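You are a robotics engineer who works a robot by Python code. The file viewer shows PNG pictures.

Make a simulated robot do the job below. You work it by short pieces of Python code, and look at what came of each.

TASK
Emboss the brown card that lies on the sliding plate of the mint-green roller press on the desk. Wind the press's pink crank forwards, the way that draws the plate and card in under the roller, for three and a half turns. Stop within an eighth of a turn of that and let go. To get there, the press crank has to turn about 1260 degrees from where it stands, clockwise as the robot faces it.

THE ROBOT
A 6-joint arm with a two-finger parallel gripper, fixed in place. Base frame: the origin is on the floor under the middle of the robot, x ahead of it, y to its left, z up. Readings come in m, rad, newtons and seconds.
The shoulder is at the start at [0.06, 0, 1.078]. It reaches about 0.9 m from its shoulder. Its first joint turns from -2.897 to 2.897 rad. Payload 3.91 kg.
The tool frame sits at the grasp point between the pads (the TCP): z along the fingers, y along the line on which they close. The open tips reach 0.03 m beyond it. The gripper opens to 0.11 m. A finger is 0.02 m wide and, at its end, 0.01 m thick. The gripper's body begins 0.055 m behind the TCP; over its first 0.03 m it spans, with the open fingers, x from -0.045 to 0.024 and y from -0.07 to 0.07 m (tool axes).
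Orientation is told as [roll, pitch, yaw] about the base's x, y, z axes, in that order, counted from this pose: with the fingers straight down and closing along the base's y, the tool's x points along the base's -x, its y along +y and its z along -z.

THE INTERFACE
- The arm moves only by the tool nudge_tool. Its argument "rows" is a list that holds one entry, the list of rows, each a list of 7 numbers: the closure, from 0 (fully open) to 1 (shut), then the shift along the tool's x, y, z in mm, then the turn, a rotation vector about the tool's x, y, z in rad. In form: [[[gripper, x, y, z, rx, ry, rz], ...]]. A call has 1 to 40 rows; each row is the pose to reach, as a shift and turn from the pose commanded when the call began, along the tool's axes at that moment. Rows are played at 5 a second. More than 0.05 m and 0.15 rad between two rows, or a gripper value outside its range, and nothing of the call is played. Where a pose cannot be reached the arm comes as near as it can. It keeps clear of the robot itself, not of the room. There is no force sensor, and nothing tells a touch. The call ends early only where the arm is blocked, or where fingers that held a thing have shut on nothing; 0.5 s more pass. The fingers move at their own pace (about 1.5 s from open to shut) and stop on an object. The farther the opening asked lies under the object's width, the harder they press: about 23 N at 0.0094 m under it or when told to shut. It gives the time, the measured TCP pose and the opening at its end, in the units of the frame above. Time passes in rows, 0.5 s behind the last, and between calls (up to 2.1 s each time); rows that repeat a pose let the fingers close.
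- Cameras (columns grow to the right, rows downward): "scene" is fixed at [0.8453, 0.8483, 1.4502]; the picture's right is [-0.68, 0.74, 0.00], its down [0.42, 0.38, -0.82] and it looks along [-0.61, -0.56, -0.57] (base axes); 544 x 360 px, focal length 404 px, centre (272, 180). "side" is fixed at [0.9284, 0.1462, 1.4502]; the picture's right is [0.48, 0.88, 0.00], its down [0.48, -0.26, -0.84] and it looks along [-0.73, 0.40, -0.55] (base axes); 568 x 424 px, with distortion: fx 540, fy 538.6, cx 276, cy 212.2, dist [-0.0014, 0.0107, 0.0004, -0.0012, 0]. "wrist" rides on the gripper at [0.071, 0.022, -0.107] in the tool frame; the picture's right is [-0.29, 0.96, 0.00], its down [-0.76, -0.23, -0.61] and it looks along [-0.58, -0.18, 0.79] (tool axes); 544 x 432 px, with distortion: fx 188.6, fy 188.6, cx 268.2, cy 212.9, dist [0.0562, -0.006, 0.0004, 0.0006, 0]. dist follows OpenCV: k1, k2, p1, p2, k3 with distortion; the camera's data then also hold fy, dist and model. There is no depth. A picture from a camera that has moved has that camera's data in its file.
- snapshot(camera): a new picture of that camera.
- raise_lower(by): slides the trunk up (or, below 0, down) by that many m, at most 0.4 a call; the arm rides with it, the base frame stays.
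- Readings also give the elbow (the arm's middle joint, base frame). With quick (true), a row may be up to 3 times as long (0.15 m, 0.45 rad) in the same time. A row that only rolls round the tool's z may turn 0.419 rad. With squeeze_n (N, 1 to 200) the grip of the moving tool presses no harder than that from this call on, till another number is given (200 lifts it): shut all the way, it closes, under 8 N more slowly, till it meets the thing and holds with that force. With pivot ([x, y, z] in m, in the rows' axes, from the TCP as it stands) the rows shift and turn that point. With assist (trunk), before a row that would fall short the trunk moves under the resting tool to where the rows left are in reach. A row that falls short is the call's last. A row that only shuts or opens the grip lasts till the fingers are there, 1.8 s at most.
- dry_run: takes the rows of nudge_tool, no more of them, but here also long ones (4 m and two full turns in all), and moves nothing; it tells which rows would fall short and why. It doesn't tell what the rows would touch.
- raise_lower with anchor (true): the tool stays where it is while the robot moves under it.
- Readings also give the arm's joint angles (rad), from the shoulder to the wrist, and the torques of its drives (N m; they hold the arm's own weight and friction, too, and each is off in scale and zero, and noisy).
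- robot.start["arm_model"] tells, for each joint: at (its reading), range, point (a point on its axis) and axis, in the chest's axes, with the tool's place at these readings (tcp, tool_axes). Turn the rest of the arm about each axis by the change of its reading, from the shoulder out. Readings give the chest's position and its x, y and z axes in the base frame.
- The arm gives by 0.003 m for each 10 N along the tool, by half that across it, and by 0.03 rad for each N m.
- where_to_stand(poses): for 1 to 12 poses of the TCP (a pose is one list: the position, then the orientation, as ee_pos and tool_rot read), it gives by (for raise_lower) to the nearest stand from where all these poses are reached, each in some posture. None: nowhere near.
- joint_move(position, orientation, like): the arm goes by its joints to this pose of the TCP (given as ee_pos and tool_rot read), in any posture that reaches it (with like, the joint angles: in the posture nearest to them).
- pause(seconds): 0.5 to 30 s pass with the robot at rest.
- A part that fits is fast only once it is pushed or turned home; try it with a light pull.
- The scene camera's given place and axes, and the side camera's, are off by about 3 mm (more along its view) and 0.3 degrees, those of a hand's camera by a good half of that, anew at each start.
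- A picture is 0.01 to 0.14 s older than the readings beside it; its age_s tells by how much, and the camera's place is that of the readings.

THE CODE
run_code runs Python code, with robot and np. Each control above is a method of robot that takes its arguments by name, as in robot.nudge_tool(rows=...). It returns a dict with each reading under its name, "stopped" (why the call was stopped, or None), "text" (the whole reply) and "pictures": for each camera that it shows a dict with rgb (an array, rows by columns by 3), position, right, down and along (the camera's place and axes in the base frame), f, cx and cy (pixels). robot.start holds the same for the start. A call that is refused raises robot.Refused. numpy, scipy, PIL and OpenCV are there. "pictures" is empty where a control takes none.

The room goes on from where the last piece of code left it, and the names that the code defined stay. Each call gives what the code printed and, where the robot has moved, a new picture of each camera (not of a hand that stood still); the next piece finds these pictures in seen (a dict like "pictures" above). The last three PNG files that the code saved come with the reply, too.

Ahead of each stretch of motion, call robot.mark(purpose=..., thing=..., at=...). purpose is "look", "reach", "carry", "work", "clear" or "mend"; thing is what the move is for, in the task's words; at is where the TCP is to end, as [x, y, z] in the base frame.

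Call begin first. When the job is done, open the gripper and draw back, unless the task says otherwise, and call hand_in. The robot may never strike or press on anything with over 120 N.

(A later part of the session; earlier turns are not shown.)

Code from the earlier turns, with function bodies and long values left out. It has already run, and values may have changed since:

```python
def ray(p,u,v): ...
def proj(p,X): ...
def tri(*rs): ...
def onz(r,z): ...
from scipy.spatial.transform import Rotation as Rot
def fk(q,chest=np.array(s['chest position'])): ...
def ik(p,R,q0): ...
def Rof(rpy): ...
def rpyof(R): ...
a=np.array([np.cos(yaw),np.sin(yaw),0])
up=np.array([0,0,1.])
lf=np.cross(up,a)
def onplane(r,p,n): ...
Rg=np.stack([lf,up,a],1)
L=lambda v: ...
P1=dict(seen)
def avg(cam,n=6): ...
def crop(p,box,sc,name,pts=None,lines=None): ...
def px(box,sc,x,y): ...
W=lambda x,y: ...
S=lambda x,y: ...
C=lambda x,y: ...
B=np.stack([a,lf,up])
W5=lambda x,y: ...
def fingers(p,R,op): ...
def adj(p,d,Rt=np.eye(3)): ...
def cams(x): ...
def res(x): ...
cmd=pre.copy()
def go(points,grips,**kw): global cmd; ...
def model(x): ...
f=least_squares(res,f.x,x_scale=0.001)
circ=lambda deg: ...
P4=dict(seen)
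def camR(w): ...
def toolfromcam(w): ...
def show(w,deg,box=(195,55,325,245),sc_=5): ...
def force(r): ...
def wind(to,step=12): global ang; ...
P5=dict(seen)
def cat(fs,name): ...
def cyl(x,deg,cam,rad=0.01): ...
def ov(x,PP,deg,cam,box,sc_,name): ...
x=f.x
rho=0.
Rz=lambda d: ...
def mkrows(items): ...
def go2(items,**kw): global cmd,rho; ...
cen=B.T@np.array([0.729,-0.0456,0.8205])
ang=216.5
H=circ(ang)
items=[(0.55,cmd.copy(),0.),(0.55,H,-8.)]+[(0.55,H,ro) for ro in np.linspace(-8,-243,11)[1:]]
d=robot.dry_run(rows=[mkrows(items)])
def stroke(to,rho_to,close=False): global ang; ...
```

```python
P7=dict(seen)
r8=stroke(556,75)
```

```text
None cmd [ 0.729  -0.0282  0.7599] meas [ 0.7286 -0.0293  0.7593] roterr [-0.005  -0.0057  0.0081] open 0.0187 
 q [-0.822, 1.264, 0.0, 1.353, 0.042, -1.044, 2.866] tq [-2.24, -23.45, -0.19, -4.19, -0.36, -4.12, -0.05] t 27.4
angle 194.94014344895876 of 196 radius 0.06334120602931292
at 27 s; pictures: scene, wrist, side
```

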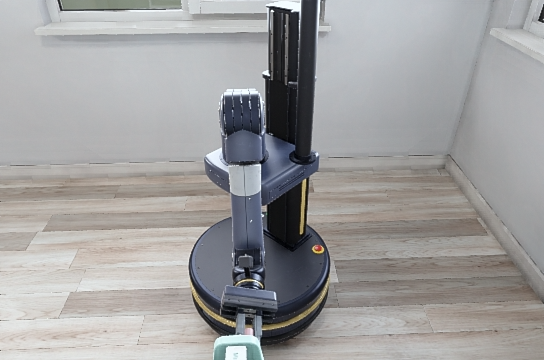

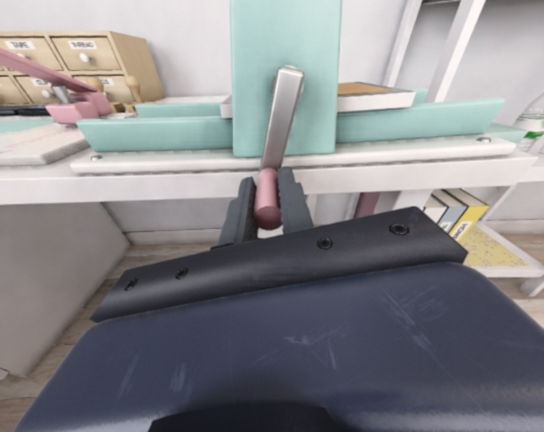

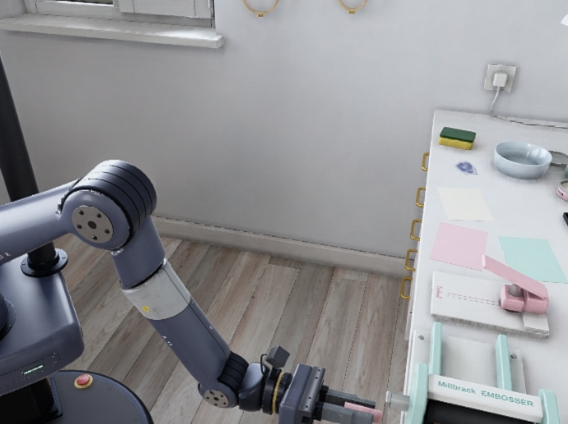

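```python
P8=dict(seen)
def unroll(to):
    n=int(np.ceil(abs(to-rho)/23.8))
    items=[(0.6,cmd.copy(),rho)]+[(0.6,cmd.copy(),ro) for ro in np.linspace(rho,to,n+1)[1:]]
    d=robot.dry_run(rows=[mkrows(items)])
    if 'every row is in reach' not in d['text']:
        print(d['text']);return None
    robot.mark(purpose='reach',thing="the press's pink crank",at=L(cmd))
    return go2(items)
r9=unroll(-252)
```

```text
None cmd [ 0.729  -0.0282  0.7599] meas [ 0.729  -0.0281  0.7605] roterr [-0.0002 -0.0012 -0.0004] open 0.0435 
 q [-0.822, 1.265, 0.0, 1.349, 0.033, -1.045, -2.845] tq [-0.14, -19.63, -0.2, -3.0, -0.05, -1.61, -0.04] t 31.4
at 31 s; pictures: scene, wrist, side
```

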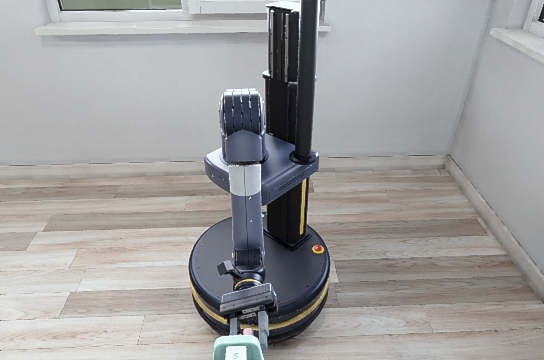

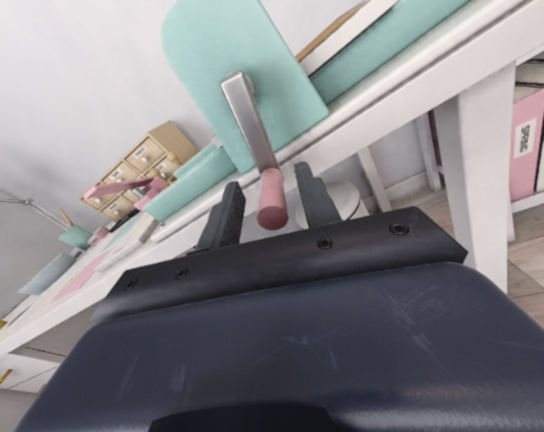

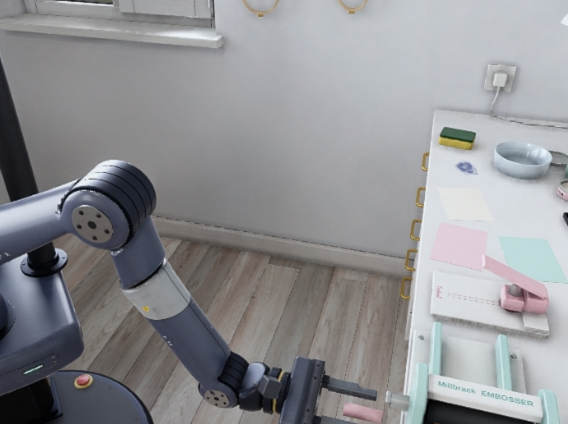

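```python
r10=stroke(916,75,close=True)
```

```text
None cmd [ 0.729  -0.0282  0.7599] meas [ 0.7294 -0.0308  0.7586] roterr [-0.0078 -0.0077  0.0071] open 0.0189 
 q [-0.82, 1.265, 0.0, 1.353, 0.04, -1.044, 2.869] tq [-1.8, -23.97, -0.09, -5.31, -0.45, -4.35, -0.12] t 40.3
angle 193.41909605287606 of 196 radius 0.06363739080599519
at 40 s; pictures: scene, wrist, side
```

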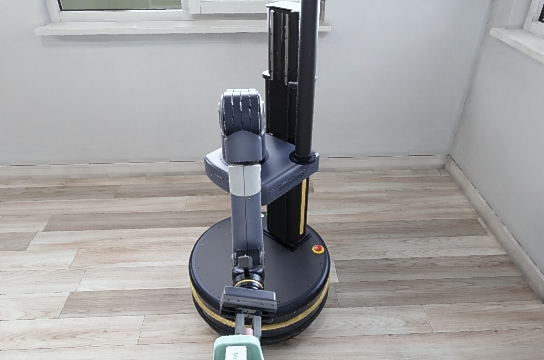

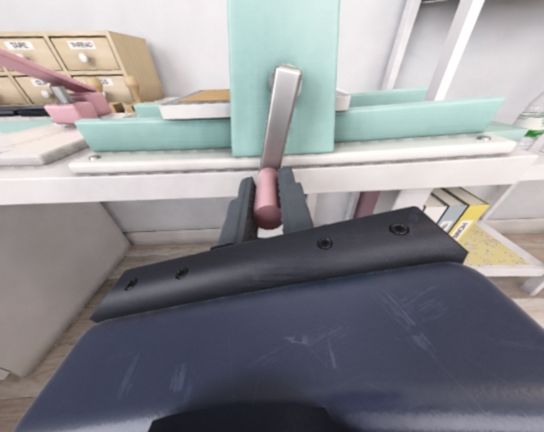

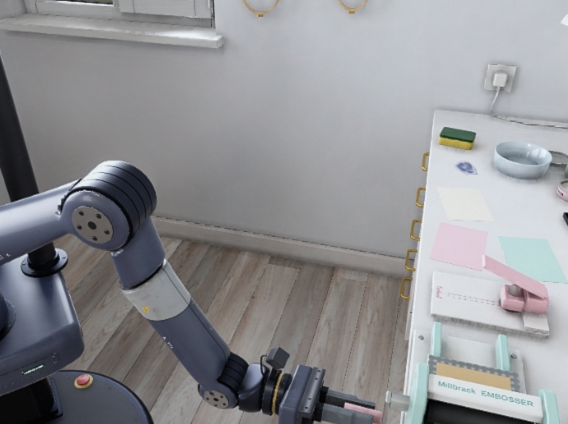

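```python
P10=dict(seen)
r11=unroll(-252)
```

```text
None cmd [ 0.729  -0.0282  0.7599] meas [ 0.7289 -0.0286  0.7599] roterr [ 0.0028 -0.0015 -0.0024] open 0.0439 
 q [-0.819, 1.264, 0.0, 1.353, 0.026, -1.049, -2.843] tq [0.11, -19.16, -0.21, -2.71, 0.02, -1.57, -0.05] t 44.4
at 44 s; pictures: scene, wrist, side
```

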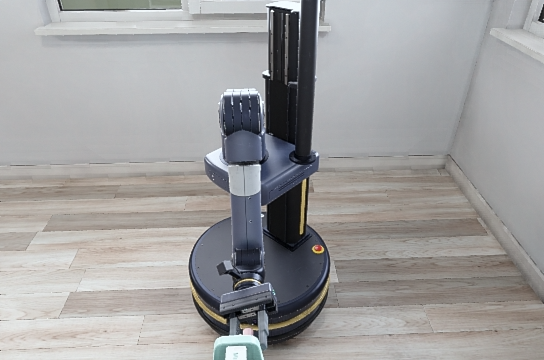

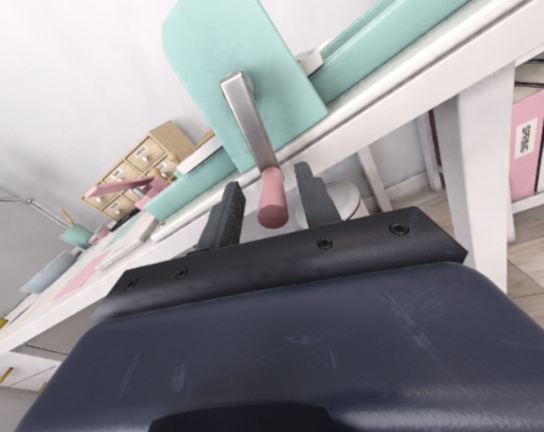

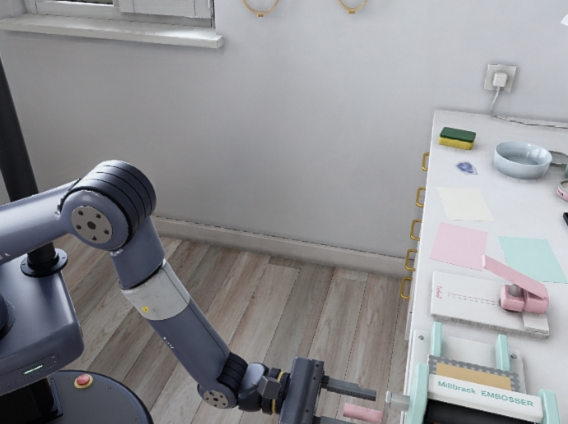

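```python
r12=stroke(1261,70,close=True)
```

```text
None cmd [ 0.729  -0.0445  0.7575] meas [ 0.7277 -0.0481  0.7566] roterr [-0.0042 -0.0036  0.0033] open 0.0185 
 q [-0.784, 1.271, 0.0, 1.351, -0.003, -1.051, 2.8] tq [-2.85, -24.43, -0.21, -5.8, -0.53, -4.4, -0.08] t 53.0
angle 177.78310447506075 of 181 radius 0.06394786158065675
at 53 s; pictures: scene, wrist, side
```

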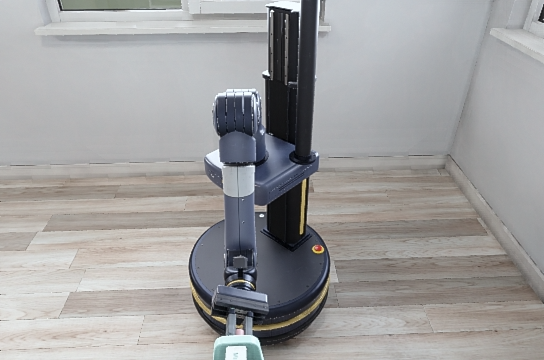

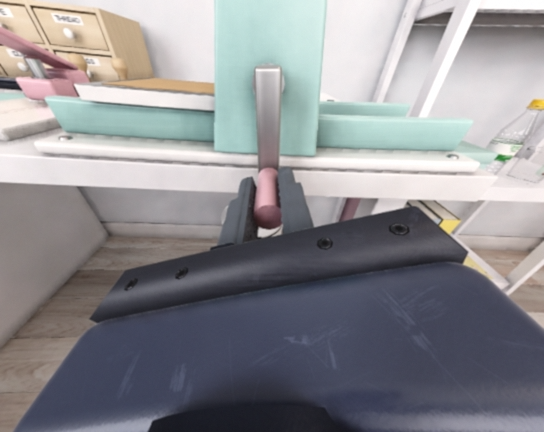

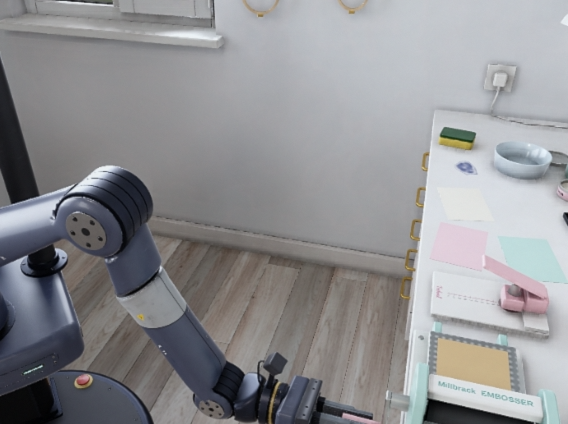

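```python
E=cmd-0.14*a
ts=np.linspace(0,1,8)[1:]
items=[(0.6,cmd.copy(),rho)]+[(0.6*(1-t),cmd+(E-cmd)*t*t*(3-2*t),rho) for t in ts]
d=robot.dry_run(rows=[mkrows(items)]);print(d['text'])
if 'every row is in reach' in d['text']:
    robot.mark(purpose='clear',thing="the press's pink crank",at=L(E))
    r13=go2(items)
    w=robot.snapshot(camera='wrist')['pictures']['wrist']; c=adj(w,f.x[23:29],toolfromcam(w)[1])
    crop(c,(130,40,410,200),4,'a.png',lines=cyl(f.x,179,c))
```

```text
every row is in reach
None cmd [ 0.589  -0.0445  0.7575] meas [ 0.588  -0.0444  0.7575] roterr [-0.0038 -0.0057  0.0013] open 0.1099 
 q [-0.784, 1.175, 0.0, 1.829, -0.007, -1.429, 2.794] tq [-0.53, -15.52, -0.13, -1.16, 0.03, -1.84, -0.01] t 55.4
at 55 s; pictures: scene, wrist, side, a.png
```

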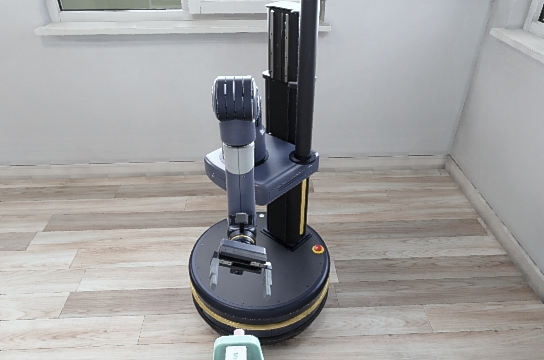

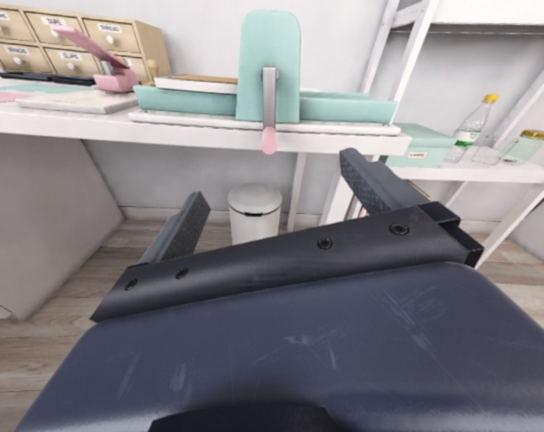

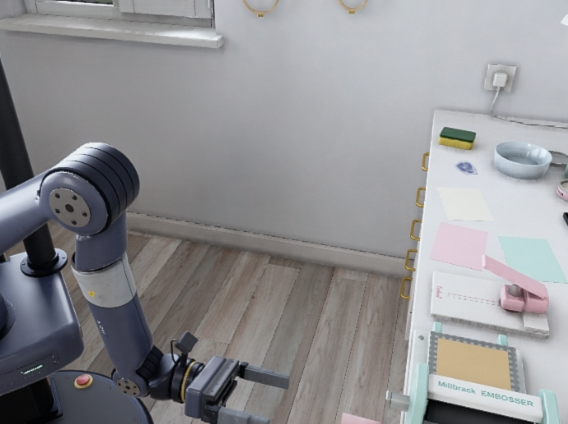

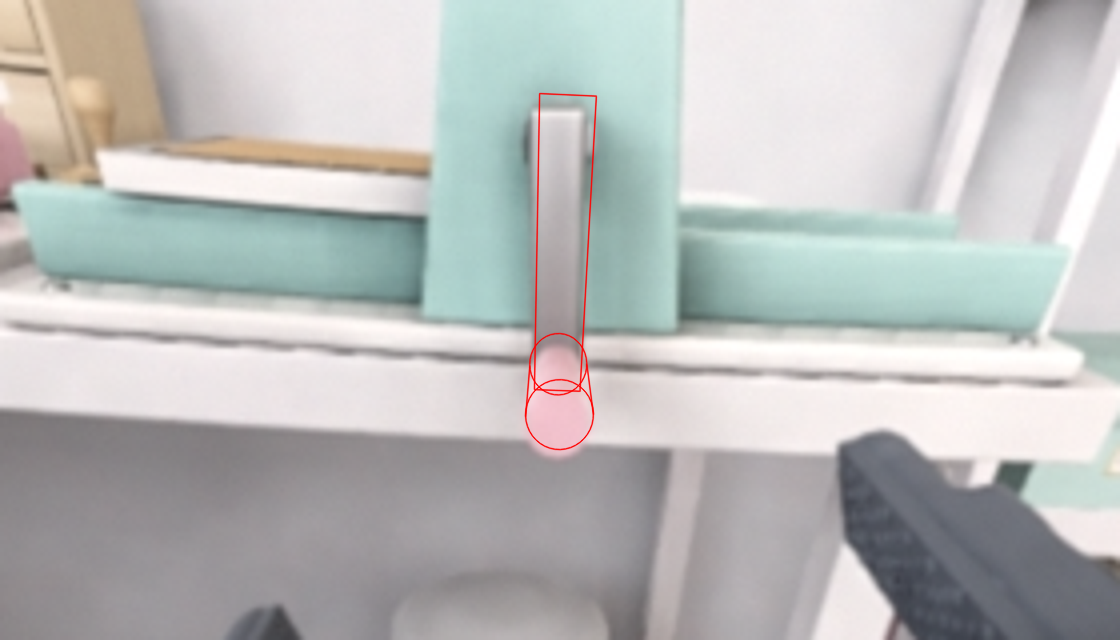

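Request:
hand_in()

```text
Handed in.
```

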